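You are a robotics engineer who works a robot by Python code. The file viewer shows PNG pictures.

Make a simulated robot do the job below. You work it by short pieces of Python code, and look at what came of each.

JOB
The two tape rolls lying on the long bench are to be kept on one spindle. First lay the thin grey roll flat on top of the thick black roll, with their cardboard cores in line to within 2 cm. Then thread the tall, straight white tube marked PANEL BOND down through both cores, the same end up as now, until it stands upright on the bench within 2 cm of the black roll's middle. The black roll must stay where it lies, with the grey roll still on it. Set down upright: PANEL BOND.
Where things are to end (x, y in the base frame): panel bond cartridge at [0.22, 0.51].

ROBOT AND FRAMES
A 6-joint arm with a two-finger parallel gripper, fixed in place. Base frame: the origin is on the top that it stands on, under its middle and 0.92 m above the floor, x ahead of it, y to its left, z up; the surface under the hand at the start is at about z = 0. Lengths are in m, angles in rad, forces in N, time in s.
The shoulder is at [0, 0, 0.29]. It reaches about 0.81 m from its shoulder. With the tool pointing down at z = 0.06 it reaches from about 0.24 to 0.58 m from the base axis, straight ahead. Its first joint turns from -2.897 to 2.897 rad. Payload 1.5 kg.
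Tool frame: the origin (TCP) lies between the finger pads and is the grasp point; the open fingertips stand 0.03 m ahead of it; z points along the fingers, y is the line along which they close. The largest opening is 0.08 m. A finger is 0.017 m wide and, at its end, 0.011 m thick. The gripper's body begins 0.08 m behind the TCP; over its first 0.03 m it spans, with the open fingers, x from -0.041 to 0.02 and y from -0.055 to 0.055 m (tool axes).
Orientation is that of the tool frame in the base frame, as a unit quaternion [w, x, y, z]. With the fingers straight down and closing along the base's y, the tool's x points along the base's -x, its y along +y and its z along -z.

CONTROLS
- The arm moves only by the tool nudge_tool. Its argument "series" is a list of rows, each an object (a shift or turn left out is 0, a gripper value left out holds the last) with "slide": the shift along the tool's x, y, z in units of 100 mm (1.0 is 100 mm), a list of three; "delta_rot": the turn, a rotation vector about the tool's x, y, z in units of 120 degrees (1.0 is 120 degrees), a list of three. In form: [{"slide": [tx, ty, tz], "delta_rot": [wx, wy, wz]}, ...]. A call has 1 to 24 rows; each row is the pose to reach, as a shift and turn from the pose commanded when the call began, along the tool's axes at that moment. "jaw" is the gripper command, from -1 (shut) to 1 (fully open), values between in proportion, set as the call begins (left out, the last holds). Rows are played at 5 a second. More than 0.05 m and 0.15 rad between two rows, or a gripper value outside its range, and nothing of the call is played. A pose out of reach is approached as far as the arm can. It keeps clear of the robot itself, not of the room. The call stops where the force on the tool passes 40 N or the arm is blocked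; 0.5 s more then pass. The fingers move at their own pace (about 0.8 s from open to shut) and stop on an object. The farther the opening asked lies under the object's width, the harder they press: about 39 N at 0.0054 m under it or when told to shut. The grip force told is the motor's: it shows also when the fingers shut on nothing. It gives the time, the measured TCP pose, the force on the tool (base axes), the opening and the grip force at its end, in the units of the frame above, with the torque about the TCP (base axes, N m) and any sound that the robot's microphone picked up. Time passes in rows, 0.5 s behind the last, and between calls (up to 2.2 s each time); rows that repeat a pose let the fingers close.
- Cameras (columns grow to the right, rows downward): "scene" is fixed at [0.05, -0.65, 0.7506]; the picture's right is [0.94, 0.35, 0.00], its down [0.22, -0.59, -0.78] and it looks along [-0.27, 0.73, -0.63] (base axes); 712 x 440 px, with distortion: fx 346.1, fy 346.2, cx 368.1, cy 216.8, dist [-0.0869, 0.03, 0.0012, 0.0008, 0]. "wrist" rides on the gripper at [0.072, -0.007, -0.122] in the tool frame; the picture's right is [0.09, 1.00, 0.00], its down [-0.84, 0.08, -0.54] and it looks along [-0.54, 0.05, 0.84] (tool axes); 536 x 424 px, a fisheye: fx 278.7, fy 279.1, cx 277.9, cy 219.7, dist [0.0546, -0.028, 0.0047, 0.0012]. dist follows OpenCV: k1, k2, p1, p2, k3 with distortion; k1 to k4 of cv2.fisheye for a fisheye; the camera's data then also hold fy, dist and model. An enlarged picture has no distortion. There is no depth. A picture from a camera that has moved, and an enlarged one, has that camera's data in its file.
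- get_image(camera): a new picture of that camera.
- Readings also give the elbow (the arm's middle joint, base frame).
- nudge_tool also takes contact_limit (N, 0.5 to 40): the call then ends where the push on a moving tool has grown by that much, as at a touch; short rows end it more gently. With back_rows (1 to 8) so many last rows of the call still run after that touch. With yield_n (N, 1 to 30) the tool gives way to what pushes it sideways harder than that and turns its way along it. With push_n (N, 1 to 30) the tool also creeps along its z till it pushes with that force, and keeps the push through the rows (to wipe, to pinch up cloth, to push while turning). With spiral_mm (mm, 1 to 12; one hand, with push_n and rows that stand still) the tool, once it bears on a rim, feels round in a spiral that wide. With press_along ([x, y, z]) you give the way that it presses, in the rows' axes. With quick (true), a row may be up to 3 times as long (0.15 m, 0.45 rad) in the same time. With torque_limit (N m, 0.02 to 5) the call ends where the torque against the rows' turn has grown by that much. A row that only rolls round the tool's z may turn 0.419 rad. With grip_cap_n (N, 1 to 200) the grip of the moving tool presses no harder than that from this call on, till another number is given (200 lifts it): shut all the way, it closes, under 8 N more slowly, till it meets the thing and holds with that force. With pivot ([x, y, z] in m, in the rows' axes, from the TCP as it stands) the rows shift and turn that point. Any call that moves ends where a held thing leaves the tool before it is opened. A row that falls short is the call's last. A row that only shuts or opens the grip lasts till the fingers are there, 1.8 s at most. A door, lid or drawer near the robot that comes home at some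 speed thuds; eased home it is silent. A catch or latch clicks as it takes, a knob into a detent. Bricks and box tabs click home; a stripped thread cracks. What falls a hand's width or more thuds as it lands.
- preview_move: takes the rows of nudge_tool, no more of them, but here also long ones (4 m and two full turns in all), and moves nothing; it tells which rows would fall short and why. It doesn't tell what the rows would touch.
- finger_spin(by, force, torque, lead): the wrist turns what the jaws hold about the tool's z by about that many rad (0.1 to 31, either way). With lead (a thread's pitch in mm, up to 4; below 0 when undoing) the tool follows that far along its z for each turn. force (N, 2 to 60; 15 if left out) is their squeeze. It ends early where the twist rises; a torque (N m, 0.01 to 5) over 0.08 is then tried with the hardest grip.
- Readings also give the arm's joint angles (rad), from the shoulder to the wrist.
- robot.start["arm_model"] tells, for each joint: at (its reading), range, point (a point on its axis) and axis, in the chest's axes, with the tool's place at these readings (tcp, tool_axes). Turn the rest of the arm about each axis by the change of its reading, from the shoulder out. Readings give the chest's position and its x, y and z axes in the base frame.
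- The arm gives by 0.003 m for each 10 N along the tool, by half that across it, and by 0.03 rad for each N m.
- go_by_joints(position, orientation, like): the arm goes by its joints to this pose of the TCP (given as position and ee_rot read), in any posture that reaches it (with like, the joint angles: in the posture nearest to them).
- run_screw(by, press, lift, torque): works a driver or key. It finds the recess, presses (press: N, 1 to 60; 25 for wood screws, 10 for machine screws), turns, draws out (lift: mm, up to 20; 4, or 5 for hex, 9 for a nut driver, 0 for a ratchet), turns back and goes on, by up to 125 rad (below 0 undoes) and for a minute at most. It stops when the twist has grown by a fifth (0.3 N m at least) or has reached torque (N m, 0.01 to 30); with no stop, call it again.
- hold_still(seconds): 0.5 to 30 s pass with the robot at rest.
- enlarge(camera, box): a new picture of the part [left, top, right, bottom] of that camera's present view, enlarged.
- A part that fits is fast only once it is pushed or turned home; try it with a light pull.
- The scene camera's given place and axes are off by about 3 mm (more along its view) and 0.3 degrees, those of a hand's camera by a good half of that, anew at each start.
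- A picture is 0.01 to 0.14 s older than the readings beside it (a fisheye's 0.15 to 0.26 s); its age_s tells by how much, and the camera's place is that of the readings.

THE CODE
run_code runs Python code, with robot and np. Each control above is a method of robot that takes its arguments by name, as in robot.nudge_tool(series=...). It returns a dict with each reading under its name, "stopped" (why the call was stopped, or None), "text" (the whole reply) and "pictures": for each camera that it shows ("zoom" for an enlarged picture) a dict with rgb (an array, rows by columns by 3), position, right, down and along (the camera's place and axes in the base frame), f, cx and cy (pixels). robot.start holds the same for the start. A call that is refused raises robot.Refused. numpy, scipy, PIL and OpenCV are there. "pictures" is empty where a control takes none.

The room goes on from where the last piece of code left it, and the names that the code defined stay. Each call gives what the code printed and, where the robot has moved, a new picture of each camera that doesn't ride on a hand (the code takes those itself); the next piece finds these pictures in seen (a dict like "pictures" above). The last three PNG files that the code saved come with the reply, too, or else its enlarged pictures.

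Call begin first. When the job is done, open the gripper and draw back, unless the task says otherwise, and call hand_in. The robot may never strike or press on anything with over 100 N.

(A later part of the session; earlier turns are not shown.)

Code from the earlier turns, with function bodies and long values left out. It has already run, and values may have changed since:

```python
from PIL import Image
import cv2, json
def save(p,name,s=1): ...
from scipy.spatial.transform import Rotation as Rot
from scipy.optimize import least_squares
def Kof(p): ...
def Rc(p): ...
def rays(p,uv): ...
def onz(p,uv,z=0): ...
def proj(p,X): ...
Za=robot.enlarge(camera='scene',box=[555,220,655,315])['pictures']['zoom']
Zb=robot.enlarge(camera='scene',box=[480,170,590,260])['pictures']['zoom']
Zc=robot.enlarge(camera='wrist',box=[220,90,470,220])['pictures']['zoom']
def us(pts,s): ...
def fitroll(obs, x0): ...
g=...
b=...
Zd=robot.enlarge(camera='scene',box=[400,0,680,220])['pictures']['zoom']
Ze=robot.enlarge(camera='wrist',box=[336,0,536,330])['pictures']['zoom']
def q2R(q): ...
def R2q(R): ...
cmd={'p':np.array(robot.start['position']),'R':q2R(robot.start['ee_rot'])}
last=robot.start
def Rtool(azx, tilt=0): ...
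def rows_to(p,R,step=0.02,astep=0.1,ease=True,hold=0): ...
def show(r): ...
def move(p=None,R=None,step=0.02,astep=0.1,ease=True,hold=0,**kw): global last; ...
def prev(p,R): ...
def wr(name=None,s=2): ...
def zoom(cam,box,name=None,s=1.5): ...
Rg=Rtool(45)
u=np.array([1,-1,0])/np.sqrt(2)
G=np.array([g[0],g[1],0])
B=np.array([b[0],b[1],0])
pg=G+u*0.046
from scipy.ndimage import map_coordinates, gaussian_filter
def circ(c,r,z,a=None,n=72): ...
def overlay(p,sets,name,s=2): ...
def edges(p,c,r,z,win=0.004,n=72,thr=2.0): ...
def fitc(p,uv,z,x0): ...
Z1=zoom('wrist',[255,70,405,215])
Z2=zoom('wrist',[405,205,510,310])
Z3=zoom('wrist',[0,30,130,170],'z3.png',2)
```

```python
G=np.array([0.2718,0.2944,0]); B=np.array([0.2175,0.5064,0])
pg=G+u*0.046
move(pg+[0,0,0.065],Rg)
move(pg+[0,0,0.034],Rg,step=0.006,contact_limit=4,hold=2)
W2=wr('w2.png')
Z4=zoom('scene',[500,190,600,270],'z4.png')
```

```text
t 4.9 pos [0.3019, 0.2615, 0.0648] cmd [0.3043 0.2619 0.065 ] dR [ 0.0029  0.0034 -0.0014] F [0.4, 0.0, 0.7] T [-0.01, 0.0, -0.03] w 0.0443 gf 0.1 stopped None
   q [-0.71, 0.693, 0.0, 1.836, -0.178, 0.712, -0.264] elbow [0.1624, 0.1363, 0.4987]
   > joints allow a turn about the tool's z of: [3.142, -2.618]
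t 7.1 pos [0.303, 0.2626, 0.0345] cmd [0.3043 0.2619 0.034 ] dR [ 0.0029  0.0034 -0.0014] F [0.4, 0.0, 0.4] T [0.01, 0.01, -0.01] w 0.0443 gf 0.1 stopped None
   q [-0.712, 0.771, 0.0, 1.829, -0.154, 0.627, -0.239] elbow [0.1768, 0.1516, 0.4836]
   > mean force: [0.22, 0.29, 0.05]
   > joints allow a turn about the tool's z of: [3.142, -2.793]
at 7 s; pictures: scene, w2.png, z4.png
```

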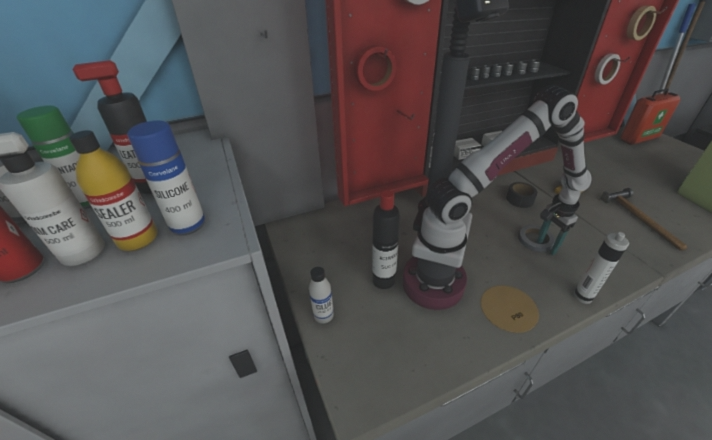

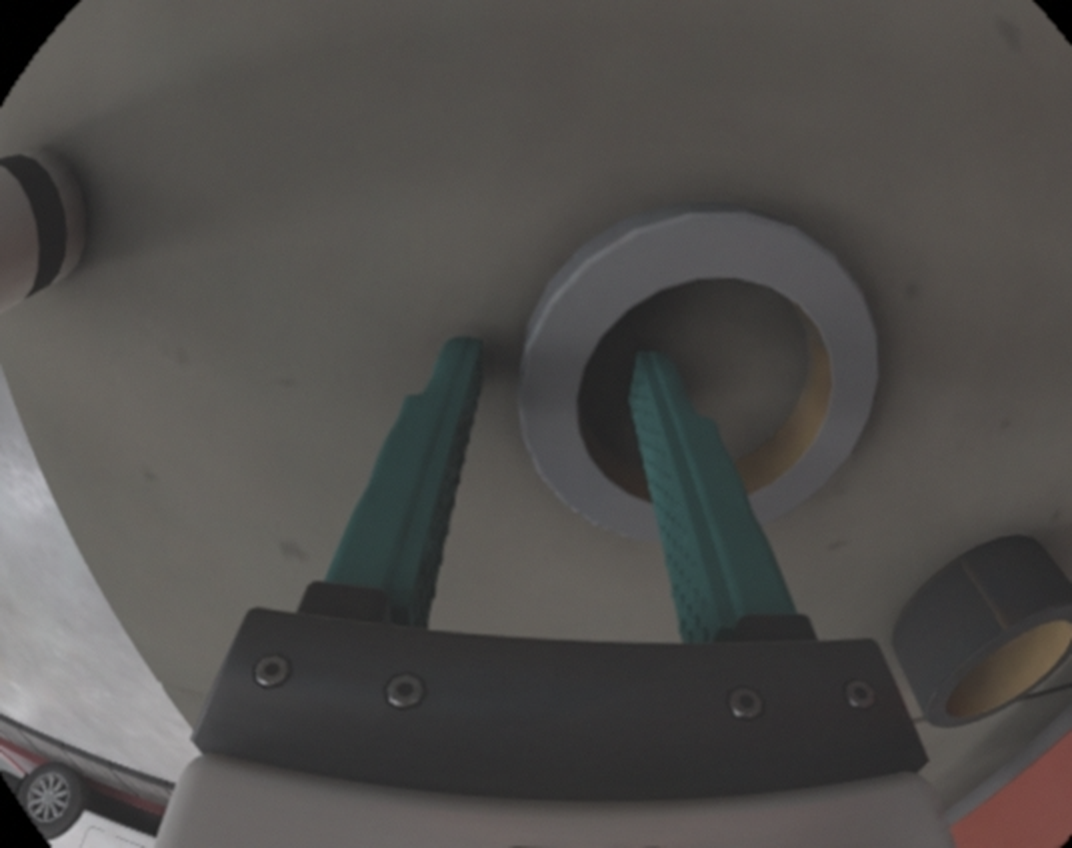

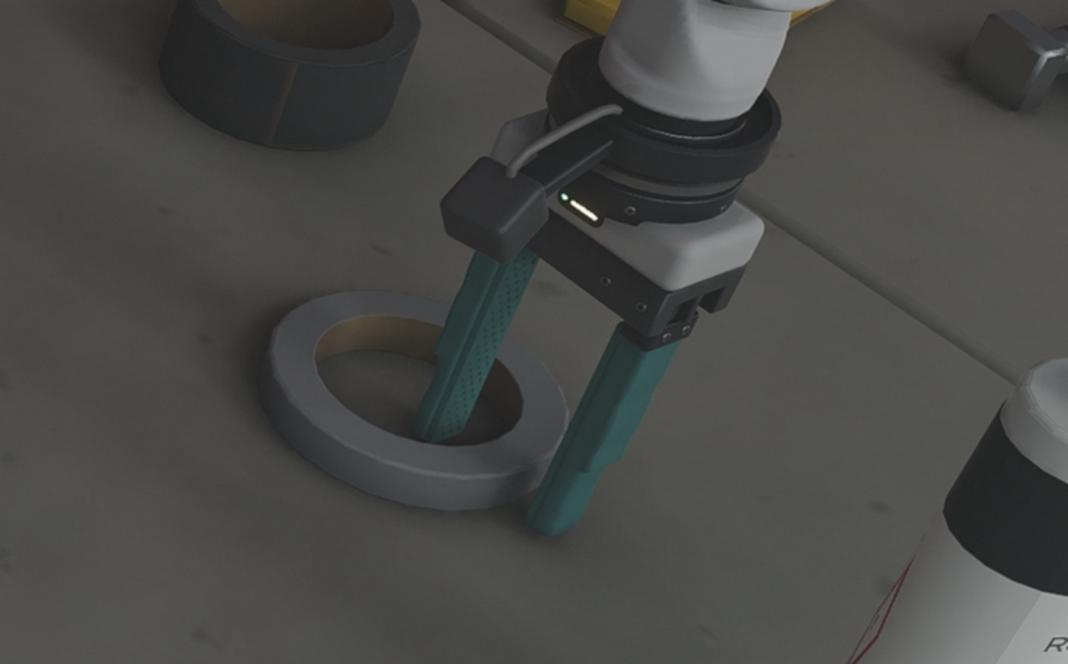

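```python
Z5=zoom('wrist',[250,95,450,280])
for r in (0.054,0.038): print(fitc(Z5,edges(Z5,G,r,0.02),0.02,[G[0],G[1],r]))
move(hold=6,jaw=-1,grip_cap_n=30)
r_grip=robot.hold_still(seconds=0.6); show(r_grip)
Z6=zoom('wrist',[250,95,450,280])
for r in (0.054,0.038): print(fitc(Z6,edges(Z6,G,r,0.02),0.02,[G[0],G[1],r]))
move(pg+[0,0,0.075],Rg,step=0.008,hold=3)
W3=wr('w3.png')
Z7=zoom('scene',[490,180,590,260],'z7.png')
```

```text
(array([0.2715, 0.2929, 0.0543]), np.float64(0.00017073722478621461), 69)
(array([0.2715, 0.2938, 0.038 ]), np.float64(7.511553530142184e-05), 70)
t 9.5 pos [0.303, 0.2626, 0.0345] cmd [0.3043 0.2619 0.034 ] dR [0.0037 0.0015 0.0005] F [1.2, 0.7, -0.4] T [-0.01, -0.05, -0.02] w 0.0189 gf 26.7 stopped None
   q [-0.712, 0.771, 0.0, 1.829, -0.154, 0.627, -0.239] elbow [0.1768, 0.1516, 0.4836]
   > mean force: [-0.22, -0.15, 0.28]
   > joints allow a turn about the tool's z of: [3.142, -2.793]
t 10.1 pos [0.303, 0.2627, 0.0345] cmd [0.3043 0.2619 0.034 ] dR [0.0037 0.0015 0.0005] F [0.3, 0.9, 0.0] T [-0.07, 0.02, 0.01] w 0.0189 gf 27.0 stopped None
   q [-0.712, 0.771, 0.0, 1.829, -0.154, 0.627, -0.239] elbow [0.1768, 0.1516, 0.4836]
   > mean force: [-0.08, -0.14, 0.56]
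(array([0.2709, 0.2932, 0.0542]), np.float64(0.00016952500687482386), 71)
(array([0.2708, 0.2941, 0.038 ]), np.float64(0.00010716212967550043), 66)
t 12.4 pos [0.3027, 0.262, 0.0758] cmd [0.3043 0.2619 0.075 ] dR [ 0.0026 -0.0011 -0.0014] F [0.0, -0.2, -0.9] T [-0.02, -0.05, -0.03] w 0.0189 gf 26.5 stopped None
   q [-0.71, 0.668, 0.0, 1.831, -0.19, 0.745, -0.269] elbow [0.1572, 0.1387, 0.507]
   > mean force: [-0.24, -0.08, -0.96]
   > joints allow a turn about the tool's z of: [3.142, -2.618]
at 12 s; pictures: scene, w3.png, z7.png
```

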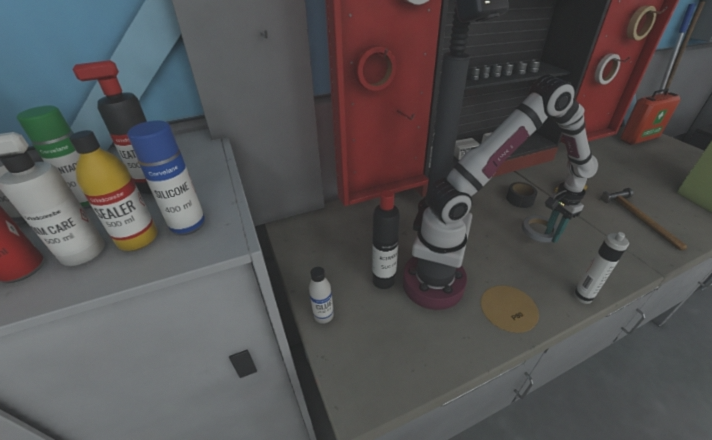

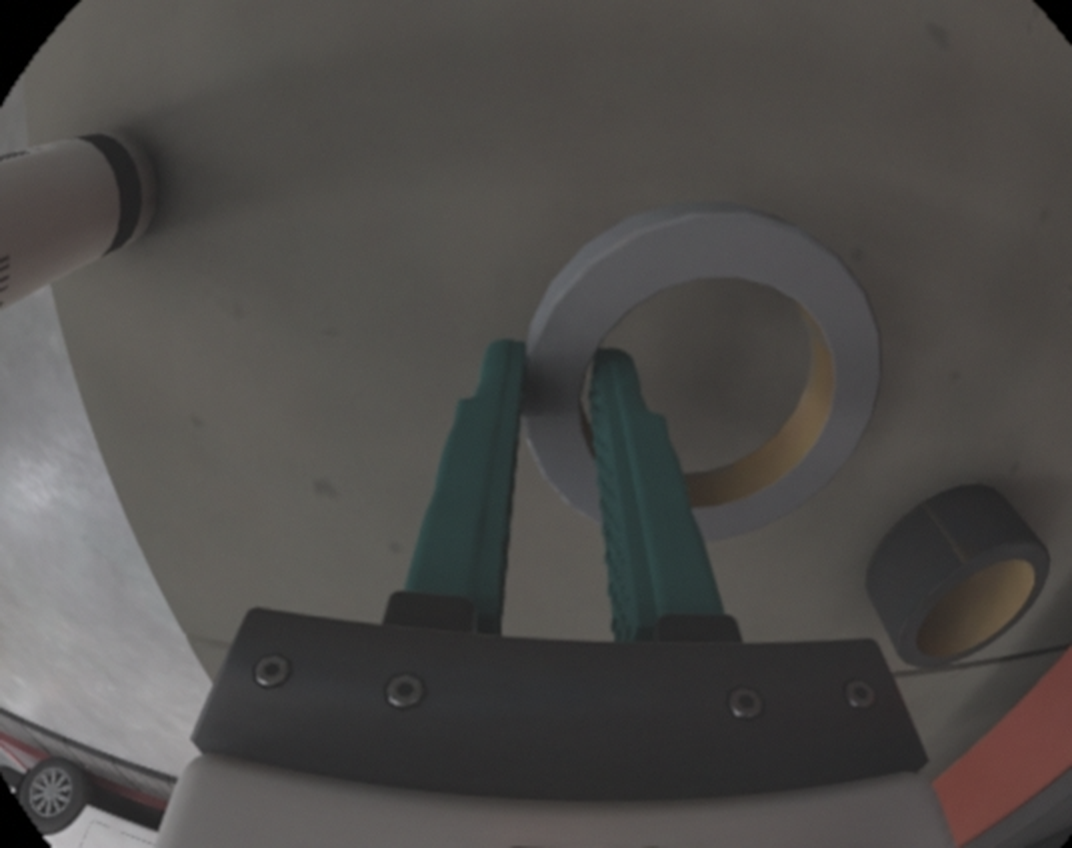

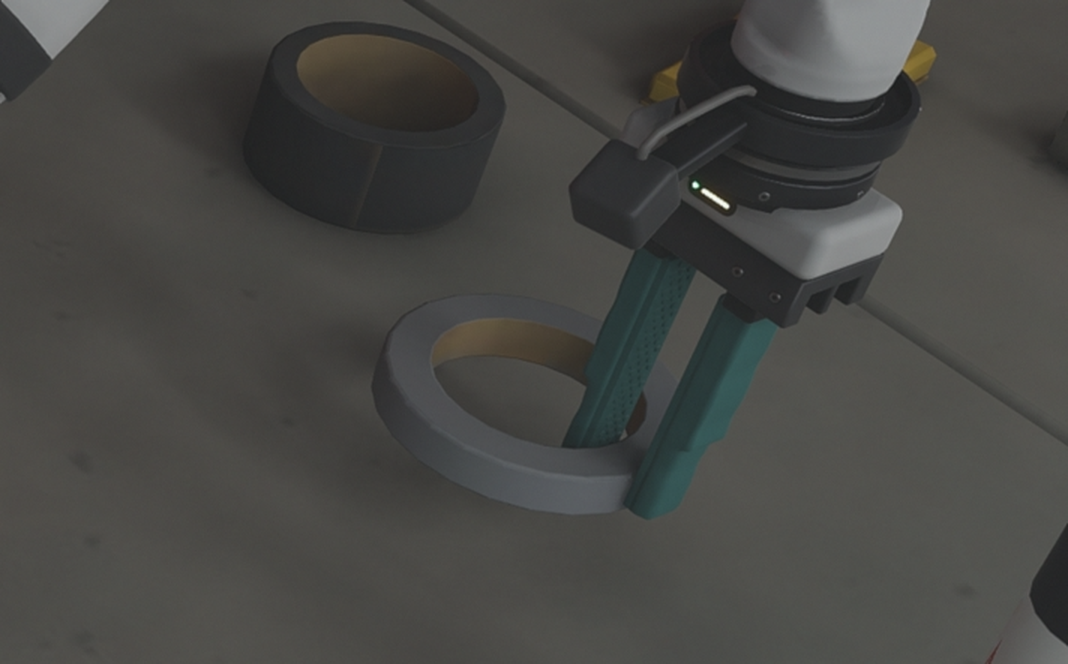

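```python
off=np.array([0.0322,-0.0314,0])
move(pg+[0,0,0.125],Rg,step=0.015)
prev(B+off+[0,0,0.125],Rg)
move(B+off+[0,0,0.125],Rg,step=0.018,hold=2)
W4=wr('w4.png')
Z8=zoom('wrist',[250,95,450,280],'z8.png',2)
Z9=zoom('scene',[480,140,580,220],'z9.png')
```

```text
t 14.0 pos [0.3022, 0.2631, 0.1259] cmd [0.3043 0.2619 0.125 ] dR [ 0.0026 -0.0011 -0.0014] F [-0.7, 0.1, -1.6] T [-0.08, -0.04, -0.03] w 0.0189 gf 27.0 stopped None
   q [-0.714, 0.555, 0.0, 1.812, -0.236, 0.902, -0.311] elbow [0.1369, 0.1216, 0.5302]
   > joints allow a turn about the tool's z of: [3.316, -2.618]
every row is in reach
t 18.3 pos [0.2488, 0.4756, 0.1258] cmd [0.2497 0.475  0.125 ] dR [ 0.0026 -0.0011 -0.0014] F [0.7, 0.4, -1.0] T [-0.03, -0.04, -0.02] w 0.0189 gf 26.6 stopped None
   q [-1.087, 0.986, 0.0, 0.979, -0.393, 1.388, -0.093] elbow [0.1254, 0.2353, 0.4323]
   > mean force: [0.19, -0.22, -0.92]
   > joints allow a turn about the tool's z of: [2.967, -2.793]
at 18 s; pictures: scene, w4.png, z8.png, z9.png
```

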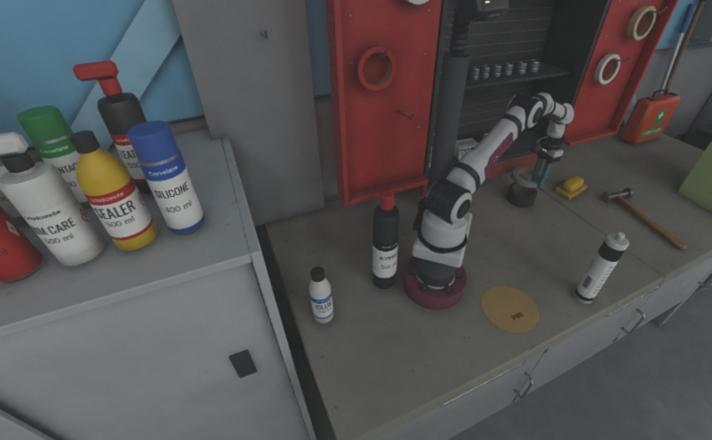

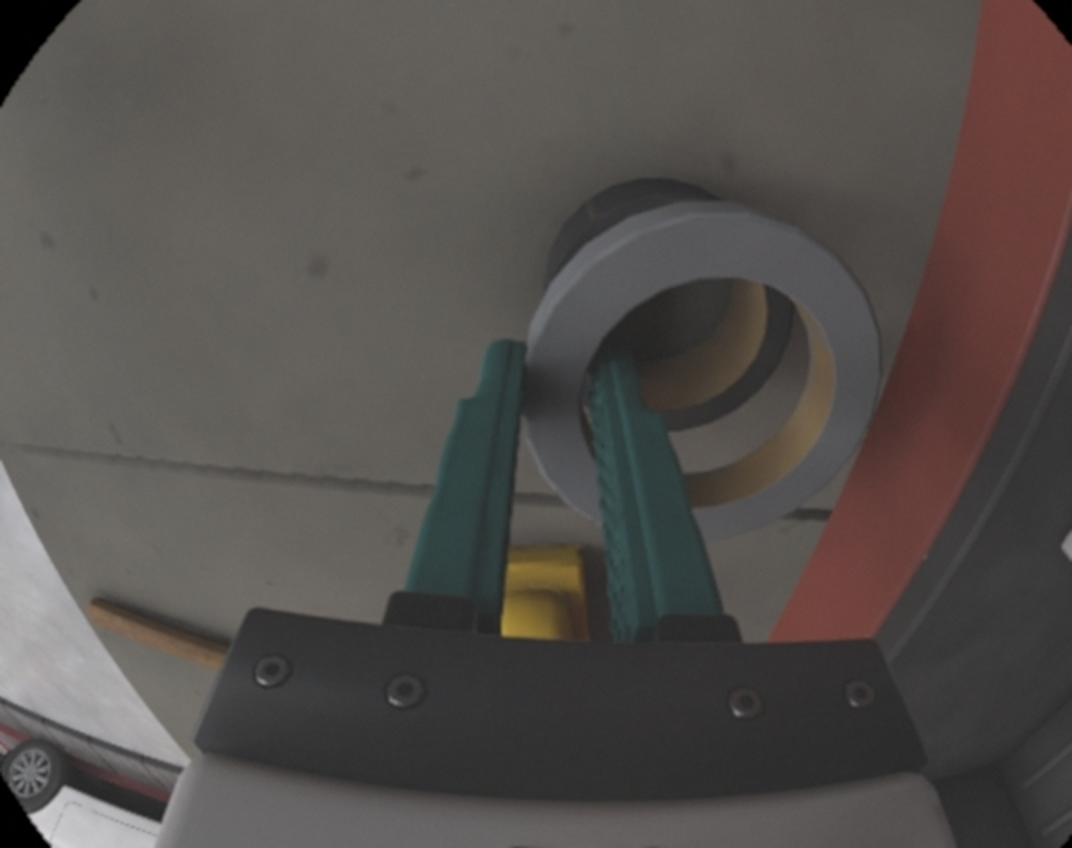

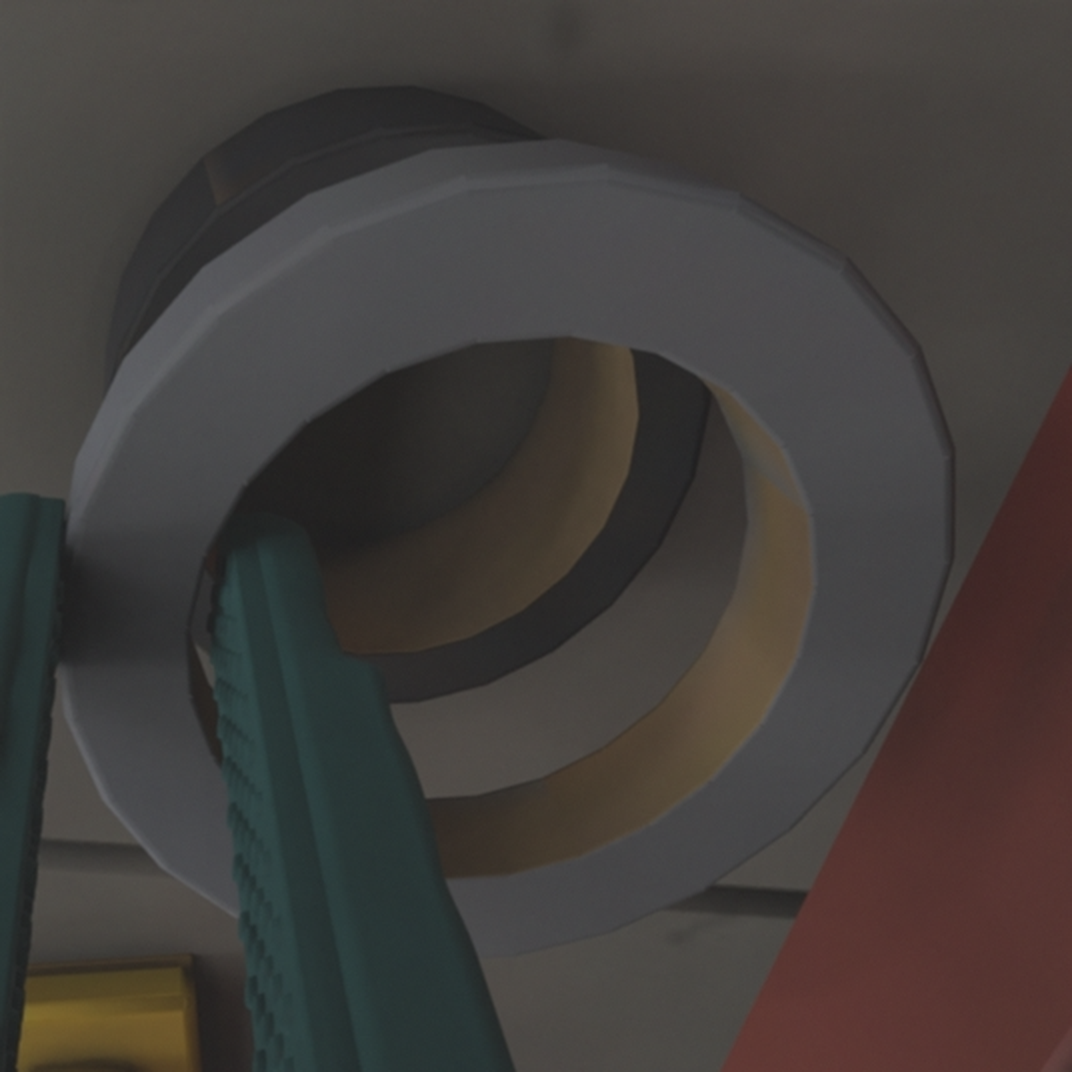

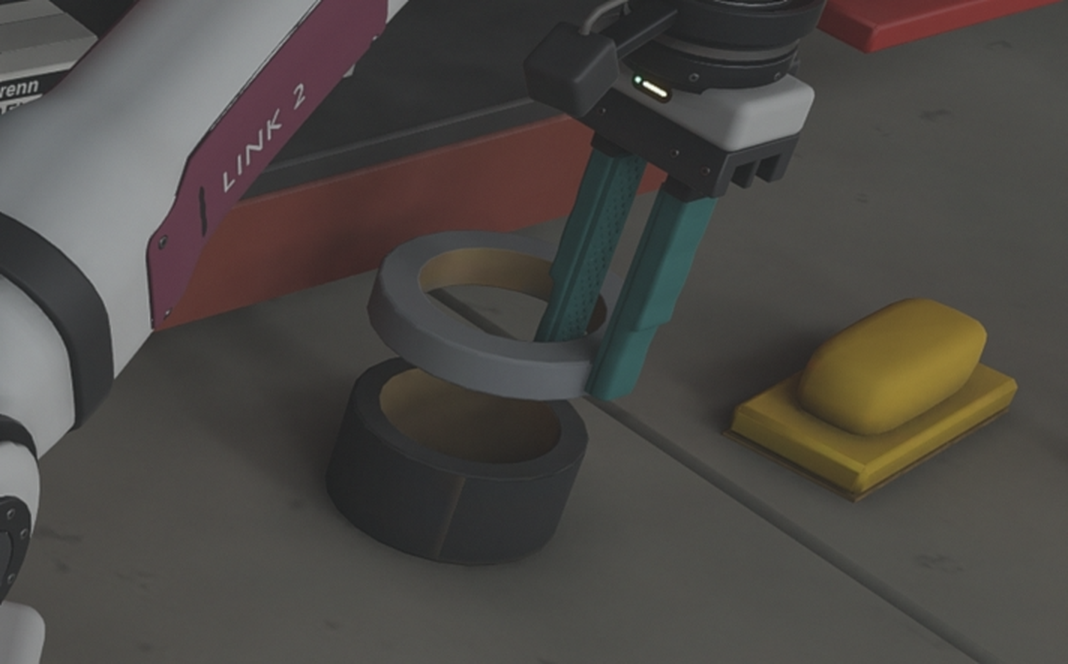

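```python
zt=last['position'][2]-0.0345+0.02
for p in (Z8,Z9):
    print('grey',fitc(p,edges(p,B,0.038,zt),zt,[B[0],B[1],0.038]))
P=onz(Z8,us([(632,350),(638,410),(628,480),(570,570),(500,622),(440,648),(360,655)],2),0.05)
print(np.hypot(P[:,0]-B[0],P[:,1]-B[1]))
s=least_squares(lambda x:np.hypot(P[:,0]-x[0],P[:,1]-x[1])-0.038,B[:2]);print(s.x)
move(B+off+[0,0,0.094],Rg,step=0.008,hold=2)
zt=last['position'][2]-0.0345+0.02
Z8=zoom('wrist',[250,95,450,280])
Z9=zoom('scene',[490,155,560,215])
for p in (Z8,Z9):
    print('grey',fitc(p,edges(p,B,0.038,zt),zt,[B[0],B[1],0.038]))
overlay(Z8,[circ(B,0.038,zt),circ(B,0.038,0.05),circ(B,0.038,0.0)],'o1.png')
save(Z9,'z9.png',1.5)
```

```text
grey (array([0.2174, 0.5069, 0.0379]), np.float64(0.000269967167341921), 67)
grey (array([0.2171, 0.5093, 0.0384]), np.float64(0.00029080699250201916), 58)
[0.0385 0.038  0.0382 0.0374 0.037  0.0374 0.0374]
[0.217  0.5058]
t 20.0 pos [0.2481, 0.4752, 0.0943] cmd [0.2497 0.475  0.094 ] dR [ 0.      0.     -0.0014] F [-0.3, -0.9, -1.0] T [-0.01, -0.01, 0.01] w 0.0189 gf 26.5 stopped None
   q [-1.087, 1.031, 0.0, 1.009, -0.361, 1.299, -0.059] elbow [0.1286, 0.2442, 0.4173]
   > mean force: [0.03, 0.15, -1.39]
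   > joints allow a turn about the tool's z of: [2.967, -2.793]
grey (array([0.217 , 0.5063, 0.0377]), np.float64(0.00029372215049131706), 66)
grey (array([0.2167, 0.5081, 0.038 ]), np.float64(0.00024227593579874418), 67)
at 20 s; pictures: scene, o1.png, z9.png
```

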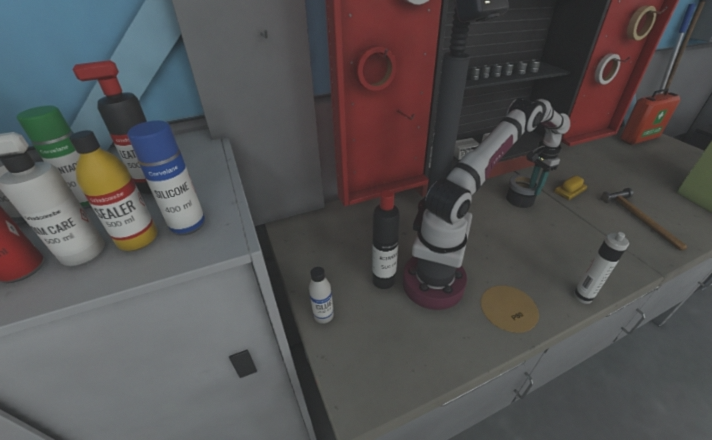

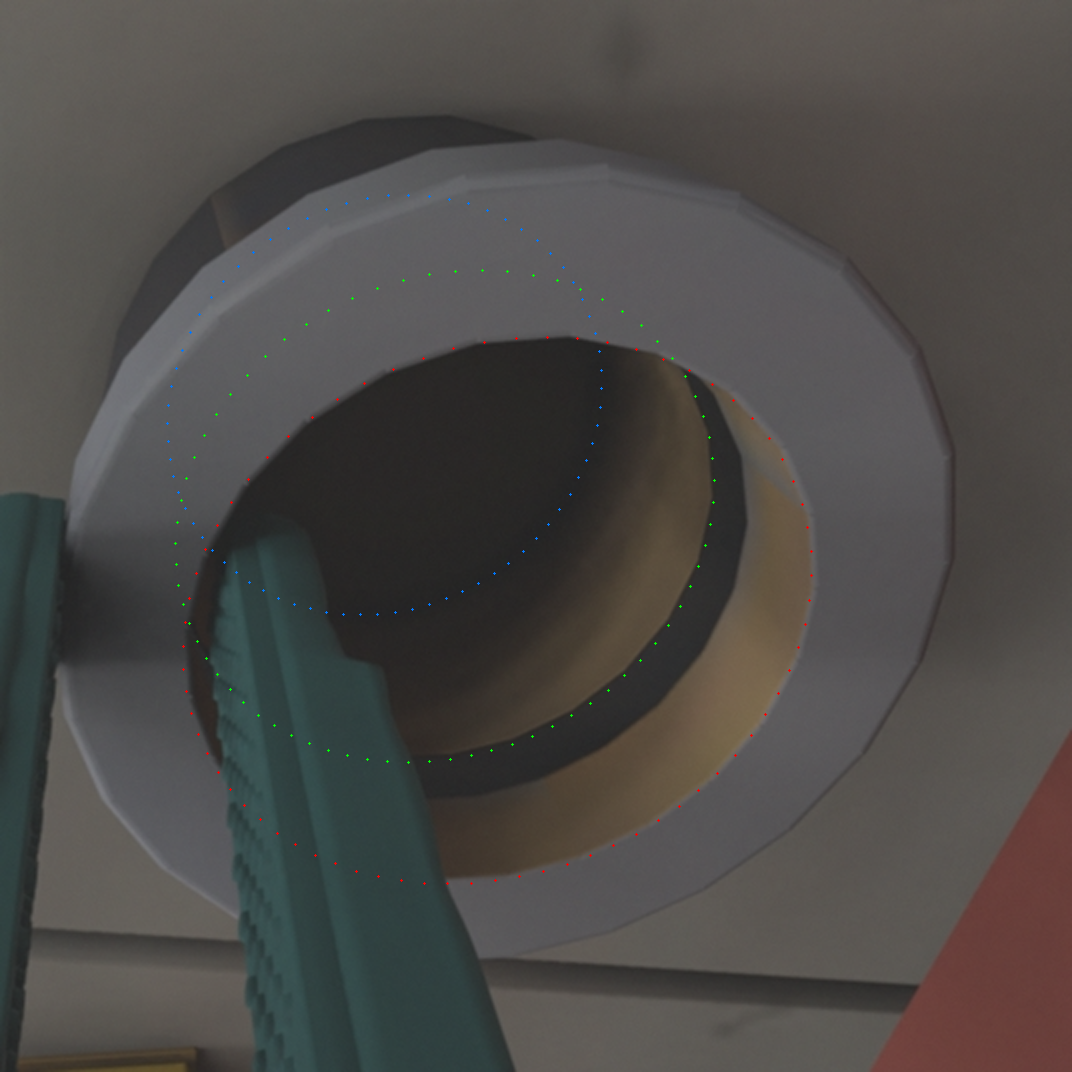

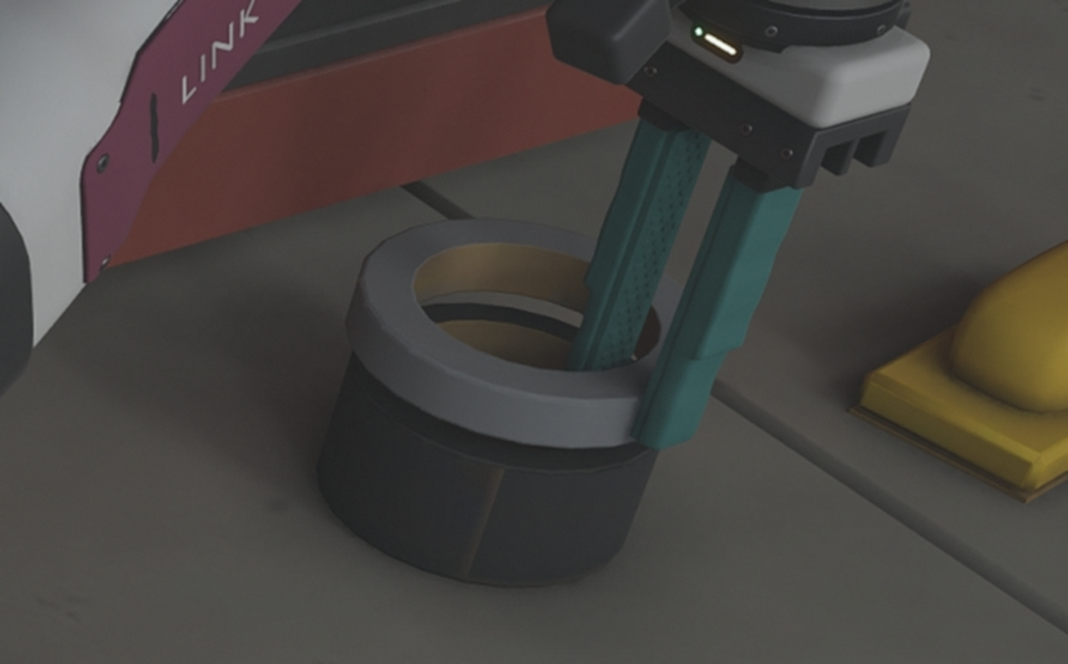

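```python
move(B+off+[0.0003,-0.0005,0.080],Rg,step=0.001,ease=False,contact_limit=2.5)
show(robot.hold_still(seconds=0.6))
Z8=zoom('wrist',[250,95,450,280],'z8.png',1.5)
Z9=zoom('scene',[490,155,560,215],'z9.png')
```

```text
t 23.6 pos [0.2476, 0.4751, 0.0826] cmd [0.2476 0.4751 0.0826] dR [0. 0. 0.] F [1.2, 0.0, 0.1] T [0.0, 0.07, 0.02] w 0.0189 gf 26.5 stopped stopped in row 15: the force on the tool changed by as much as was asked; the commanded pose now lies on the row's line, as far along as the tool got
   q [-1.089, 1.049, 0.0, 1.014, -0.349, 1.267, -0.049] elbow [0.13, 0.244, 0.4164]
   > joints allow a turn about the tool's z of: [2.967, -2.967]
   > stopped in row 15: the force on the tool changed by as much as was asked; the commanded pose now lies on the row's line, as far along as the tool got
t 24.2 pos [0.2476, 0.475, 0.0826] cmd [0.2476 0.4751 0.0826] dR [0. 0. 0.] F [0.4, 0.7, 0.3] T [0.0, 0.0, 0.02] w 0.0189 gf 26.2 stopped None
   q [-1.089, 1.049, 0.0, 1.014, -0.349, 1.267, -0.049] elbow [0.13, 0.244, 0.4164]
   > mean force: [-0.09, 0.18, 0.12]
at 24 s; pictures: scene, z8.png, z9.png
```

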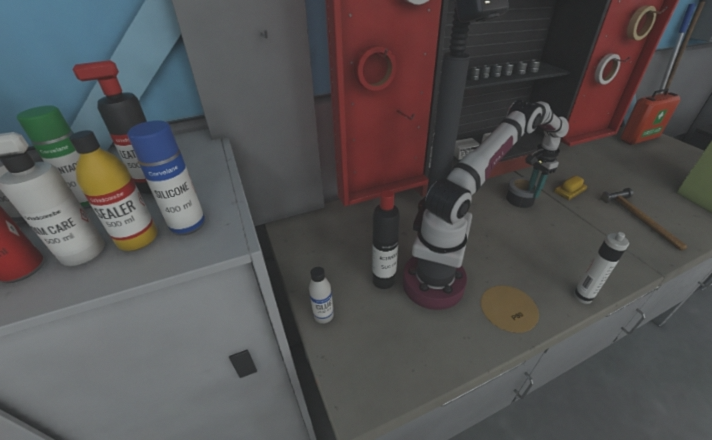

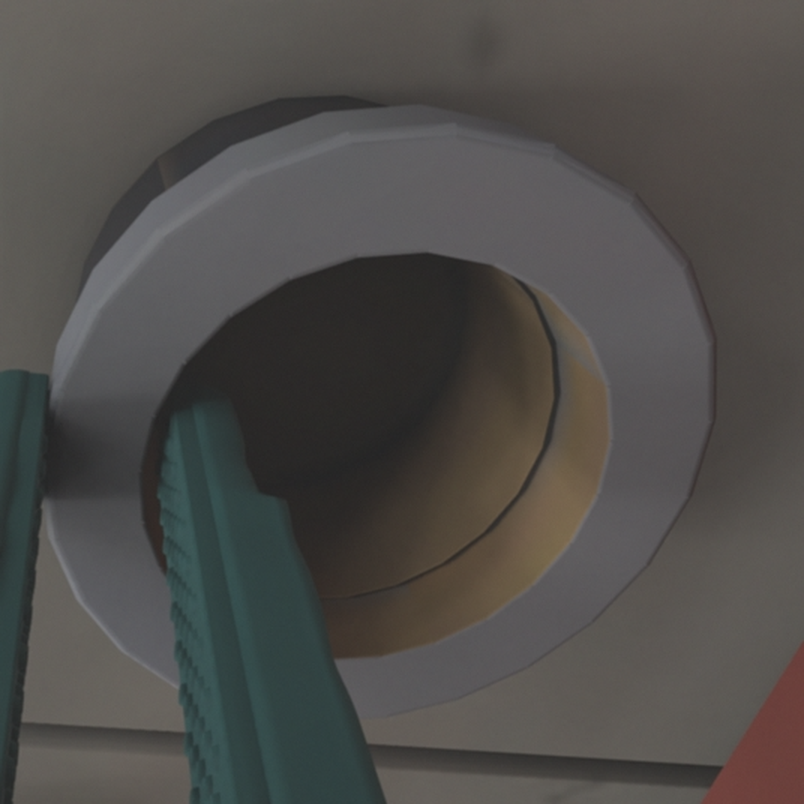

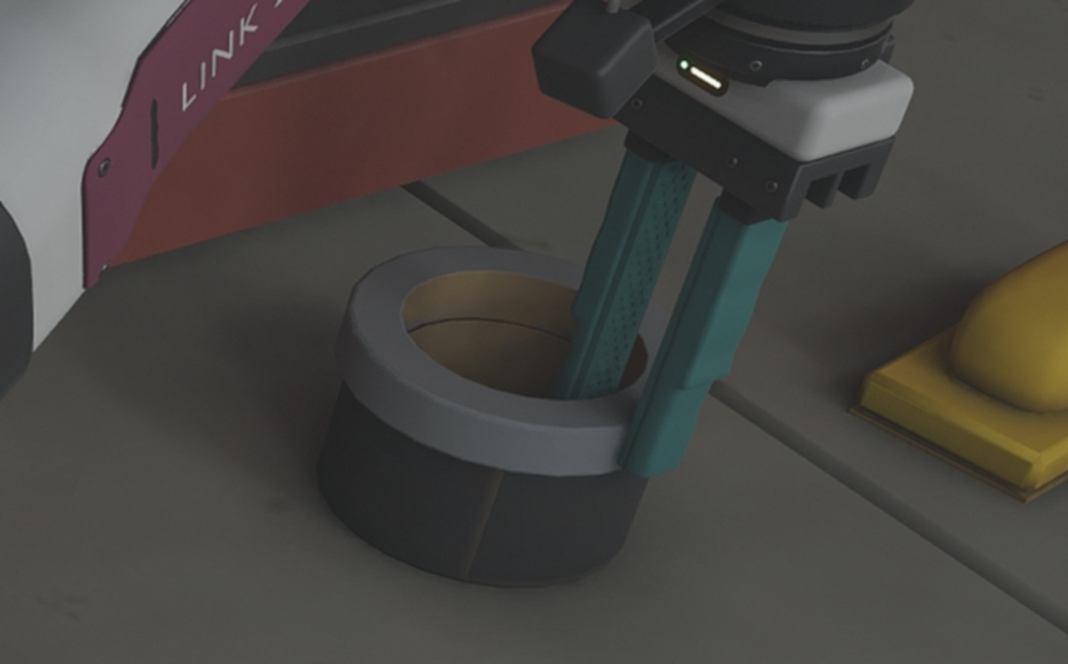

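```python
move(hold=5,jaw=0.0)
p=cmd['p'].copy()
move([p[0],p[1],0.17],Rg,step=0.012,hold=2)
Z8=zoom('wrist',[250,60,420,220])
Z9=zoom('scene',[490,155,560,215],'z9.png')
for pp in (Z8,Z9):
    print('grey',fitc(pp,edges(pp,B,0.038,0.067),0.067,[B[0],B[1],0.038]))
overlay(Z8,[circ(B,0.038,0.067),circ(B,0.038,0.048),circ(B,0.049,0.0)],'o1.png')
```

```text
t 25.7 pos [0.2476, 0.4751, 0.0826] cmd [0.2476 0.4751 0.0826] dR [ 0.0026 -0.0011 -0.    ] F [0.4, 0.3, 0.8] T [0.0, 0.01, -0.01] w 0.0401 gf 0.1 stopped None
   q [-1.089, 1.049, 0.0, 1.014, -0.349, 1.267, -0.049] elbow [0.13, 0.244, 0.4164]
   > mean force: [-0.1, -0.17, -0.2]
   > joints allow a turn about the tool's z of: [2.967, -2.967]
t 28.4 pos [0.2494, 0.4738, 0.1716] cmd [0.2476 0.4751 0.17  ] dR [ 0.0037  0.0015 -0.0014] F [-0.2, -0.9, 0.3] T [-0.01, -0.01, -0.01] w 0.0401 gf 0.1 stopped None
   q [-1.087, 0.929, 0.0, 0.927, -0.443, 1.527, -0.145] elbow [0.1215, 0.2321, 0.4481]
   > mean force: [0.05, 0.05, -0.03]
   > joints allow a turn about the tool's z of: [3.142, -2.793]
grey (array([0.2166, 0.5078, 0.0382]), np.float64(0.00016688511278102613), 69)
grey (array([0.2164, 0.5107, 0.0379]), np.float64(0.000146374939393637), 40)
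at 28 s; pictures: scene, z9.png, o1.png
```

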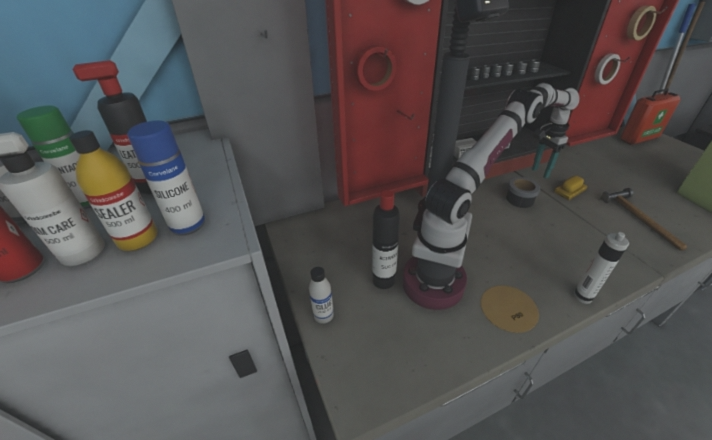

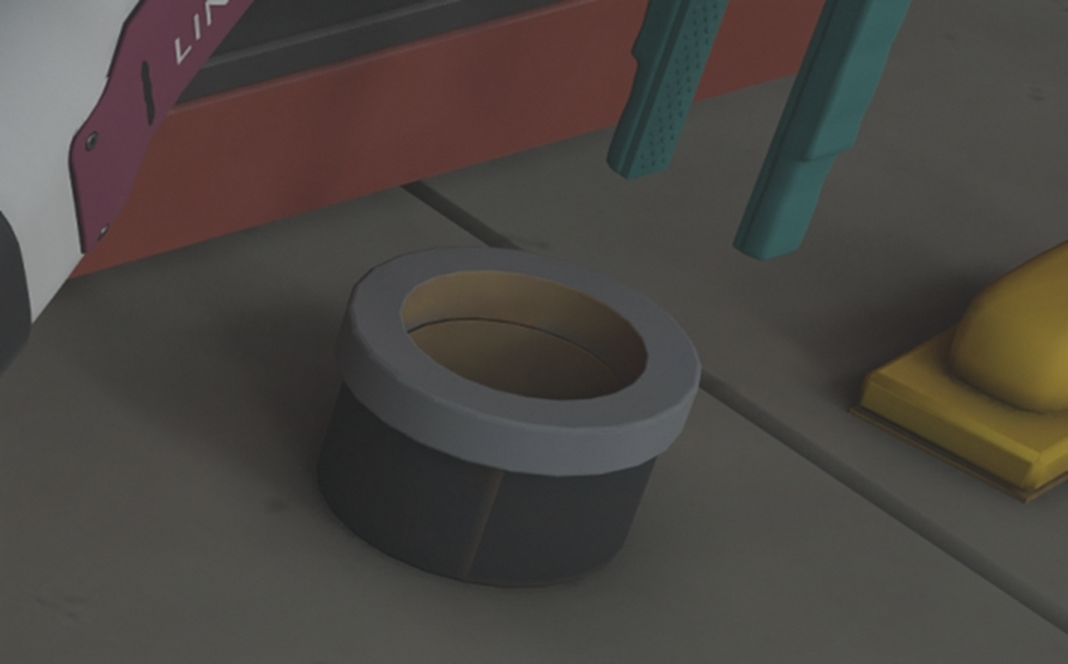

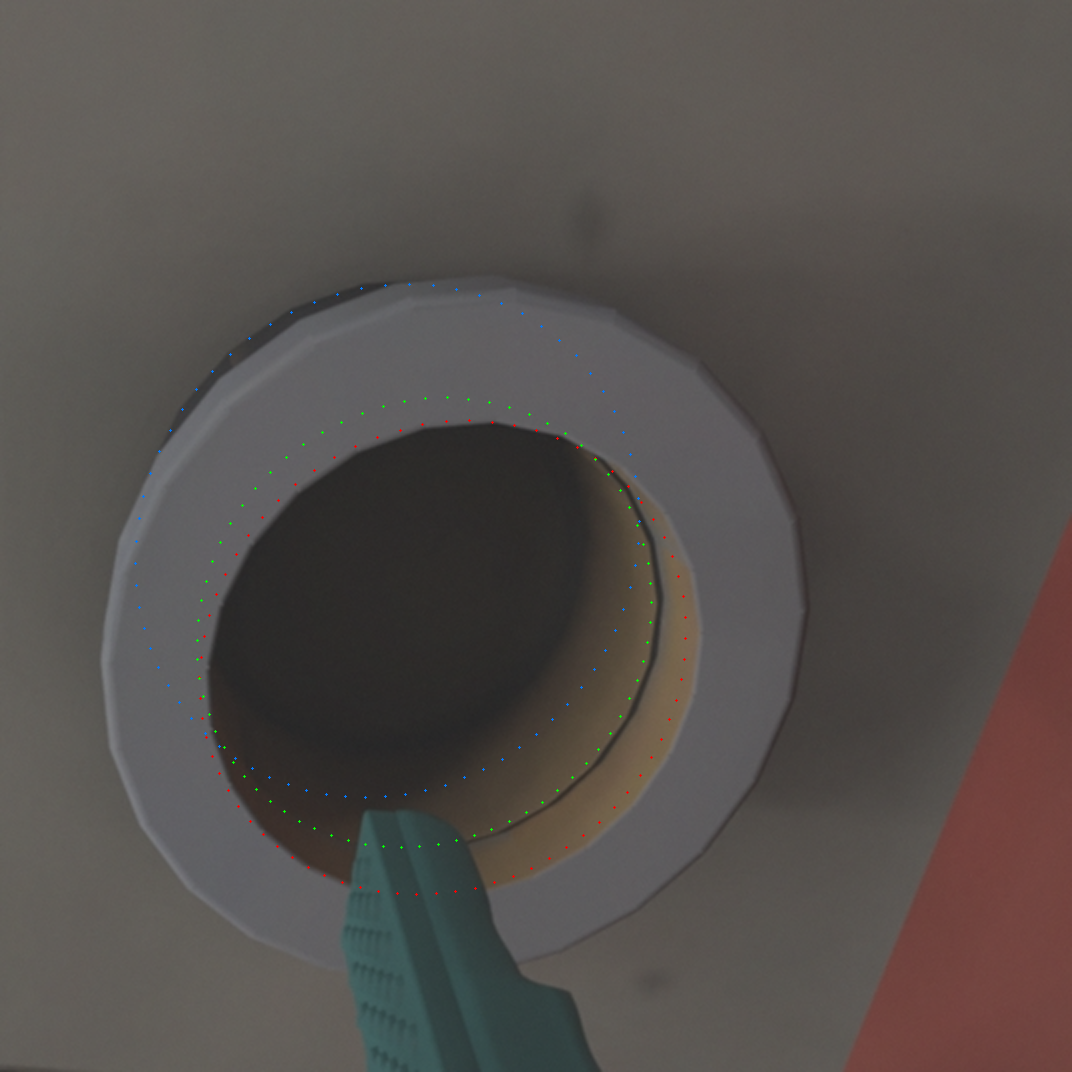

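```python
T=np.array([0.399,0.101,0])
Rt=Rtool(14,25)
print(Rt.as_matrix())
prev([0.31,0.30,0.30],Rtool(40,12))
move([0.31,0.30,0.30],Rtool(40,12),step=0.025,jaw=1,grip_cap_n=200)
prev([0.385,0.097,0.30],Rt)
move([0.385,0.097,0.30],Rt,step=0.025,hold=2)
W5=wr('w5.png')
Z10=zoom('scene',[555,170,685,315],'z10.png')
```

```text
[[-0.8794 -0.2419  0.4101]
 [-0.2193  0.9703  0.1022]
 [-0.4226  0.     -0.9063]]
every row is in reach
t 31.5 pos [0.3104, 0.2987, 0.2991] cmd [0.31 0.3  0.3 ] dR [ 0.0041 -0.0045  0.002 ] F [-0.3, -0.3, 0.3] T [0.0, -0.02, -0.04] w 0.0799 gf 0.0 stopped None
   q [-0.775, 0.264, 0.0, 1.6, -0.363, 1.251, -0.269] elbow [0.0753, 0.0732, 0.5699]
   > joints allow a turn about the tool's z of: [3.142, -2.618]
every row is in reach
t 34.6 pos [0.3864, 0.0958, 0.3007] cmd [0.385 0.097 0.3  ] dR [0.0032 0.     0.0007] F [-0.2, 1.2, 0.3] T [-0.01, 0.02, -0.04] w 0.0799 gf 0.1 stopped None
   q [-0.243, 0.016, 0.0, 1.969, -0.213, 0.84, -0.225] elbow [0.0347, 0.0054, 0.5938]
   > mean force: [-0.2, -0.23, 0.27]
   > joints allow a turn about the tool's z of: [3.142, -2.793]
at 35 s; pictures: scene, w5.png, z10.png
```

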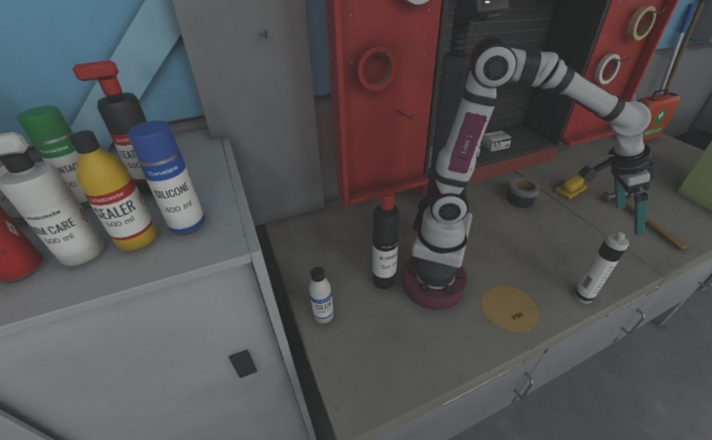

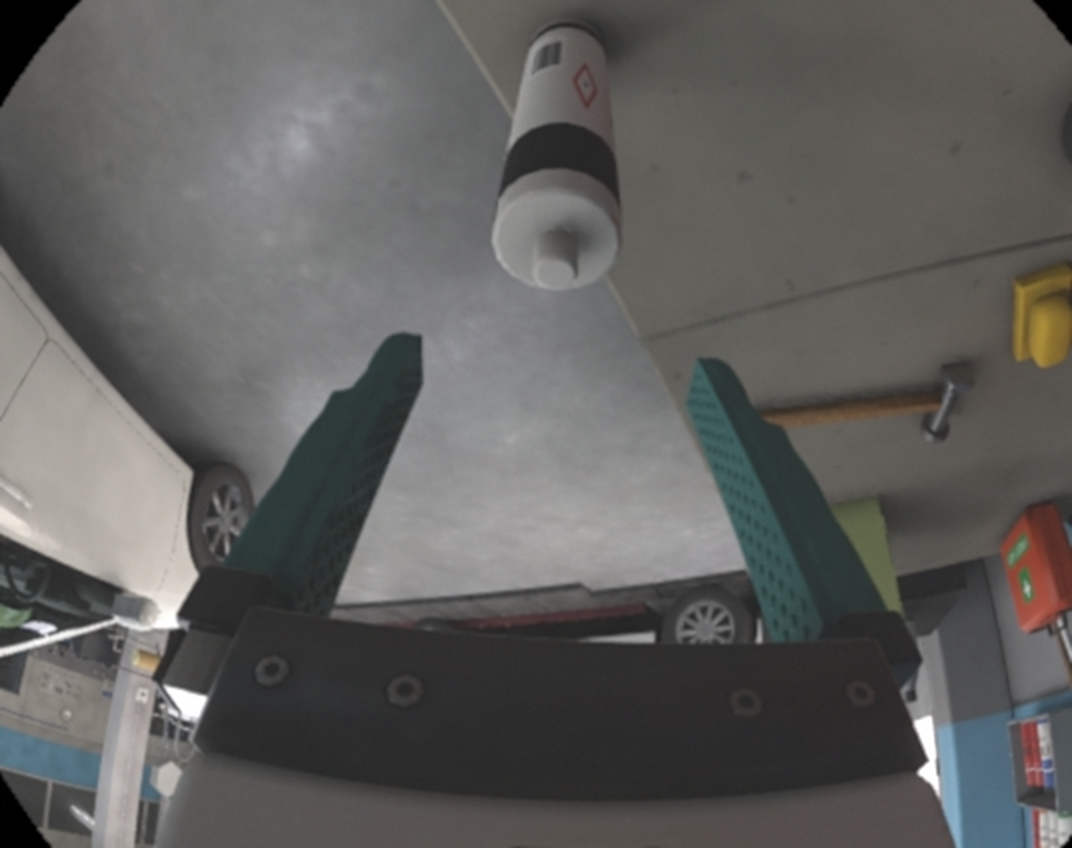

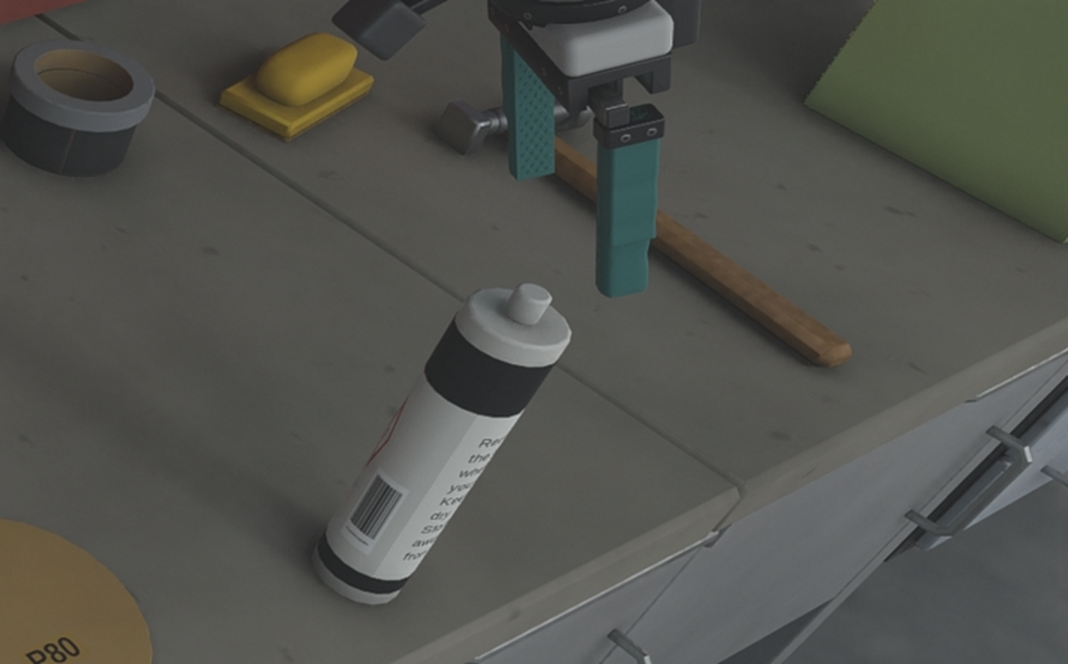

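```python
def tri(obs):
    A=np.zeros((3,3));bb=np.zeros(3)
    for p,uv in obs:
        d=rays(p,[uv])[0];M=np.eye(3)-np.outer(d,d);A+=M;bb+=M@np.array(p['position'])
    X=np.linalg.solve(A,bb)
    return X,[np.linalg.norm(np.cross(X-np.array(p['position']),rays(p,[uv])[0])) for p,uv in obs]
print(tri([(W5,us([(554,273)],2)[0]),(Za,us([(647,96)],1.5)[0])]))
Z11=zoom('wrist',[205,0,355,155])
overlay(Z11,[circ(T,0.024,0.212),circ(T,0.024,0.0),circ(T,0.007,0.23,n=24)],'o1.png')
overlay(Za,[circ(T,0.024,0.212),circ(T,0.024,0.0),circ(T,0.007,0.23,n=24)],'o2.png')
overlay(Z3,[circ(T,0.024,0.212),circ(T,0.024,0.0),circ(T,0.024,0.1),circ(T,0.024,0.15)],'o3.png')
```

```text
(array([0.3968, 0.0955, 0.2344]), [np.float64(0.00022828464030884388), np.float64(0.00022828464030879268)])
at 35 s; pictures: o1.png, o2.png, o3.png
```

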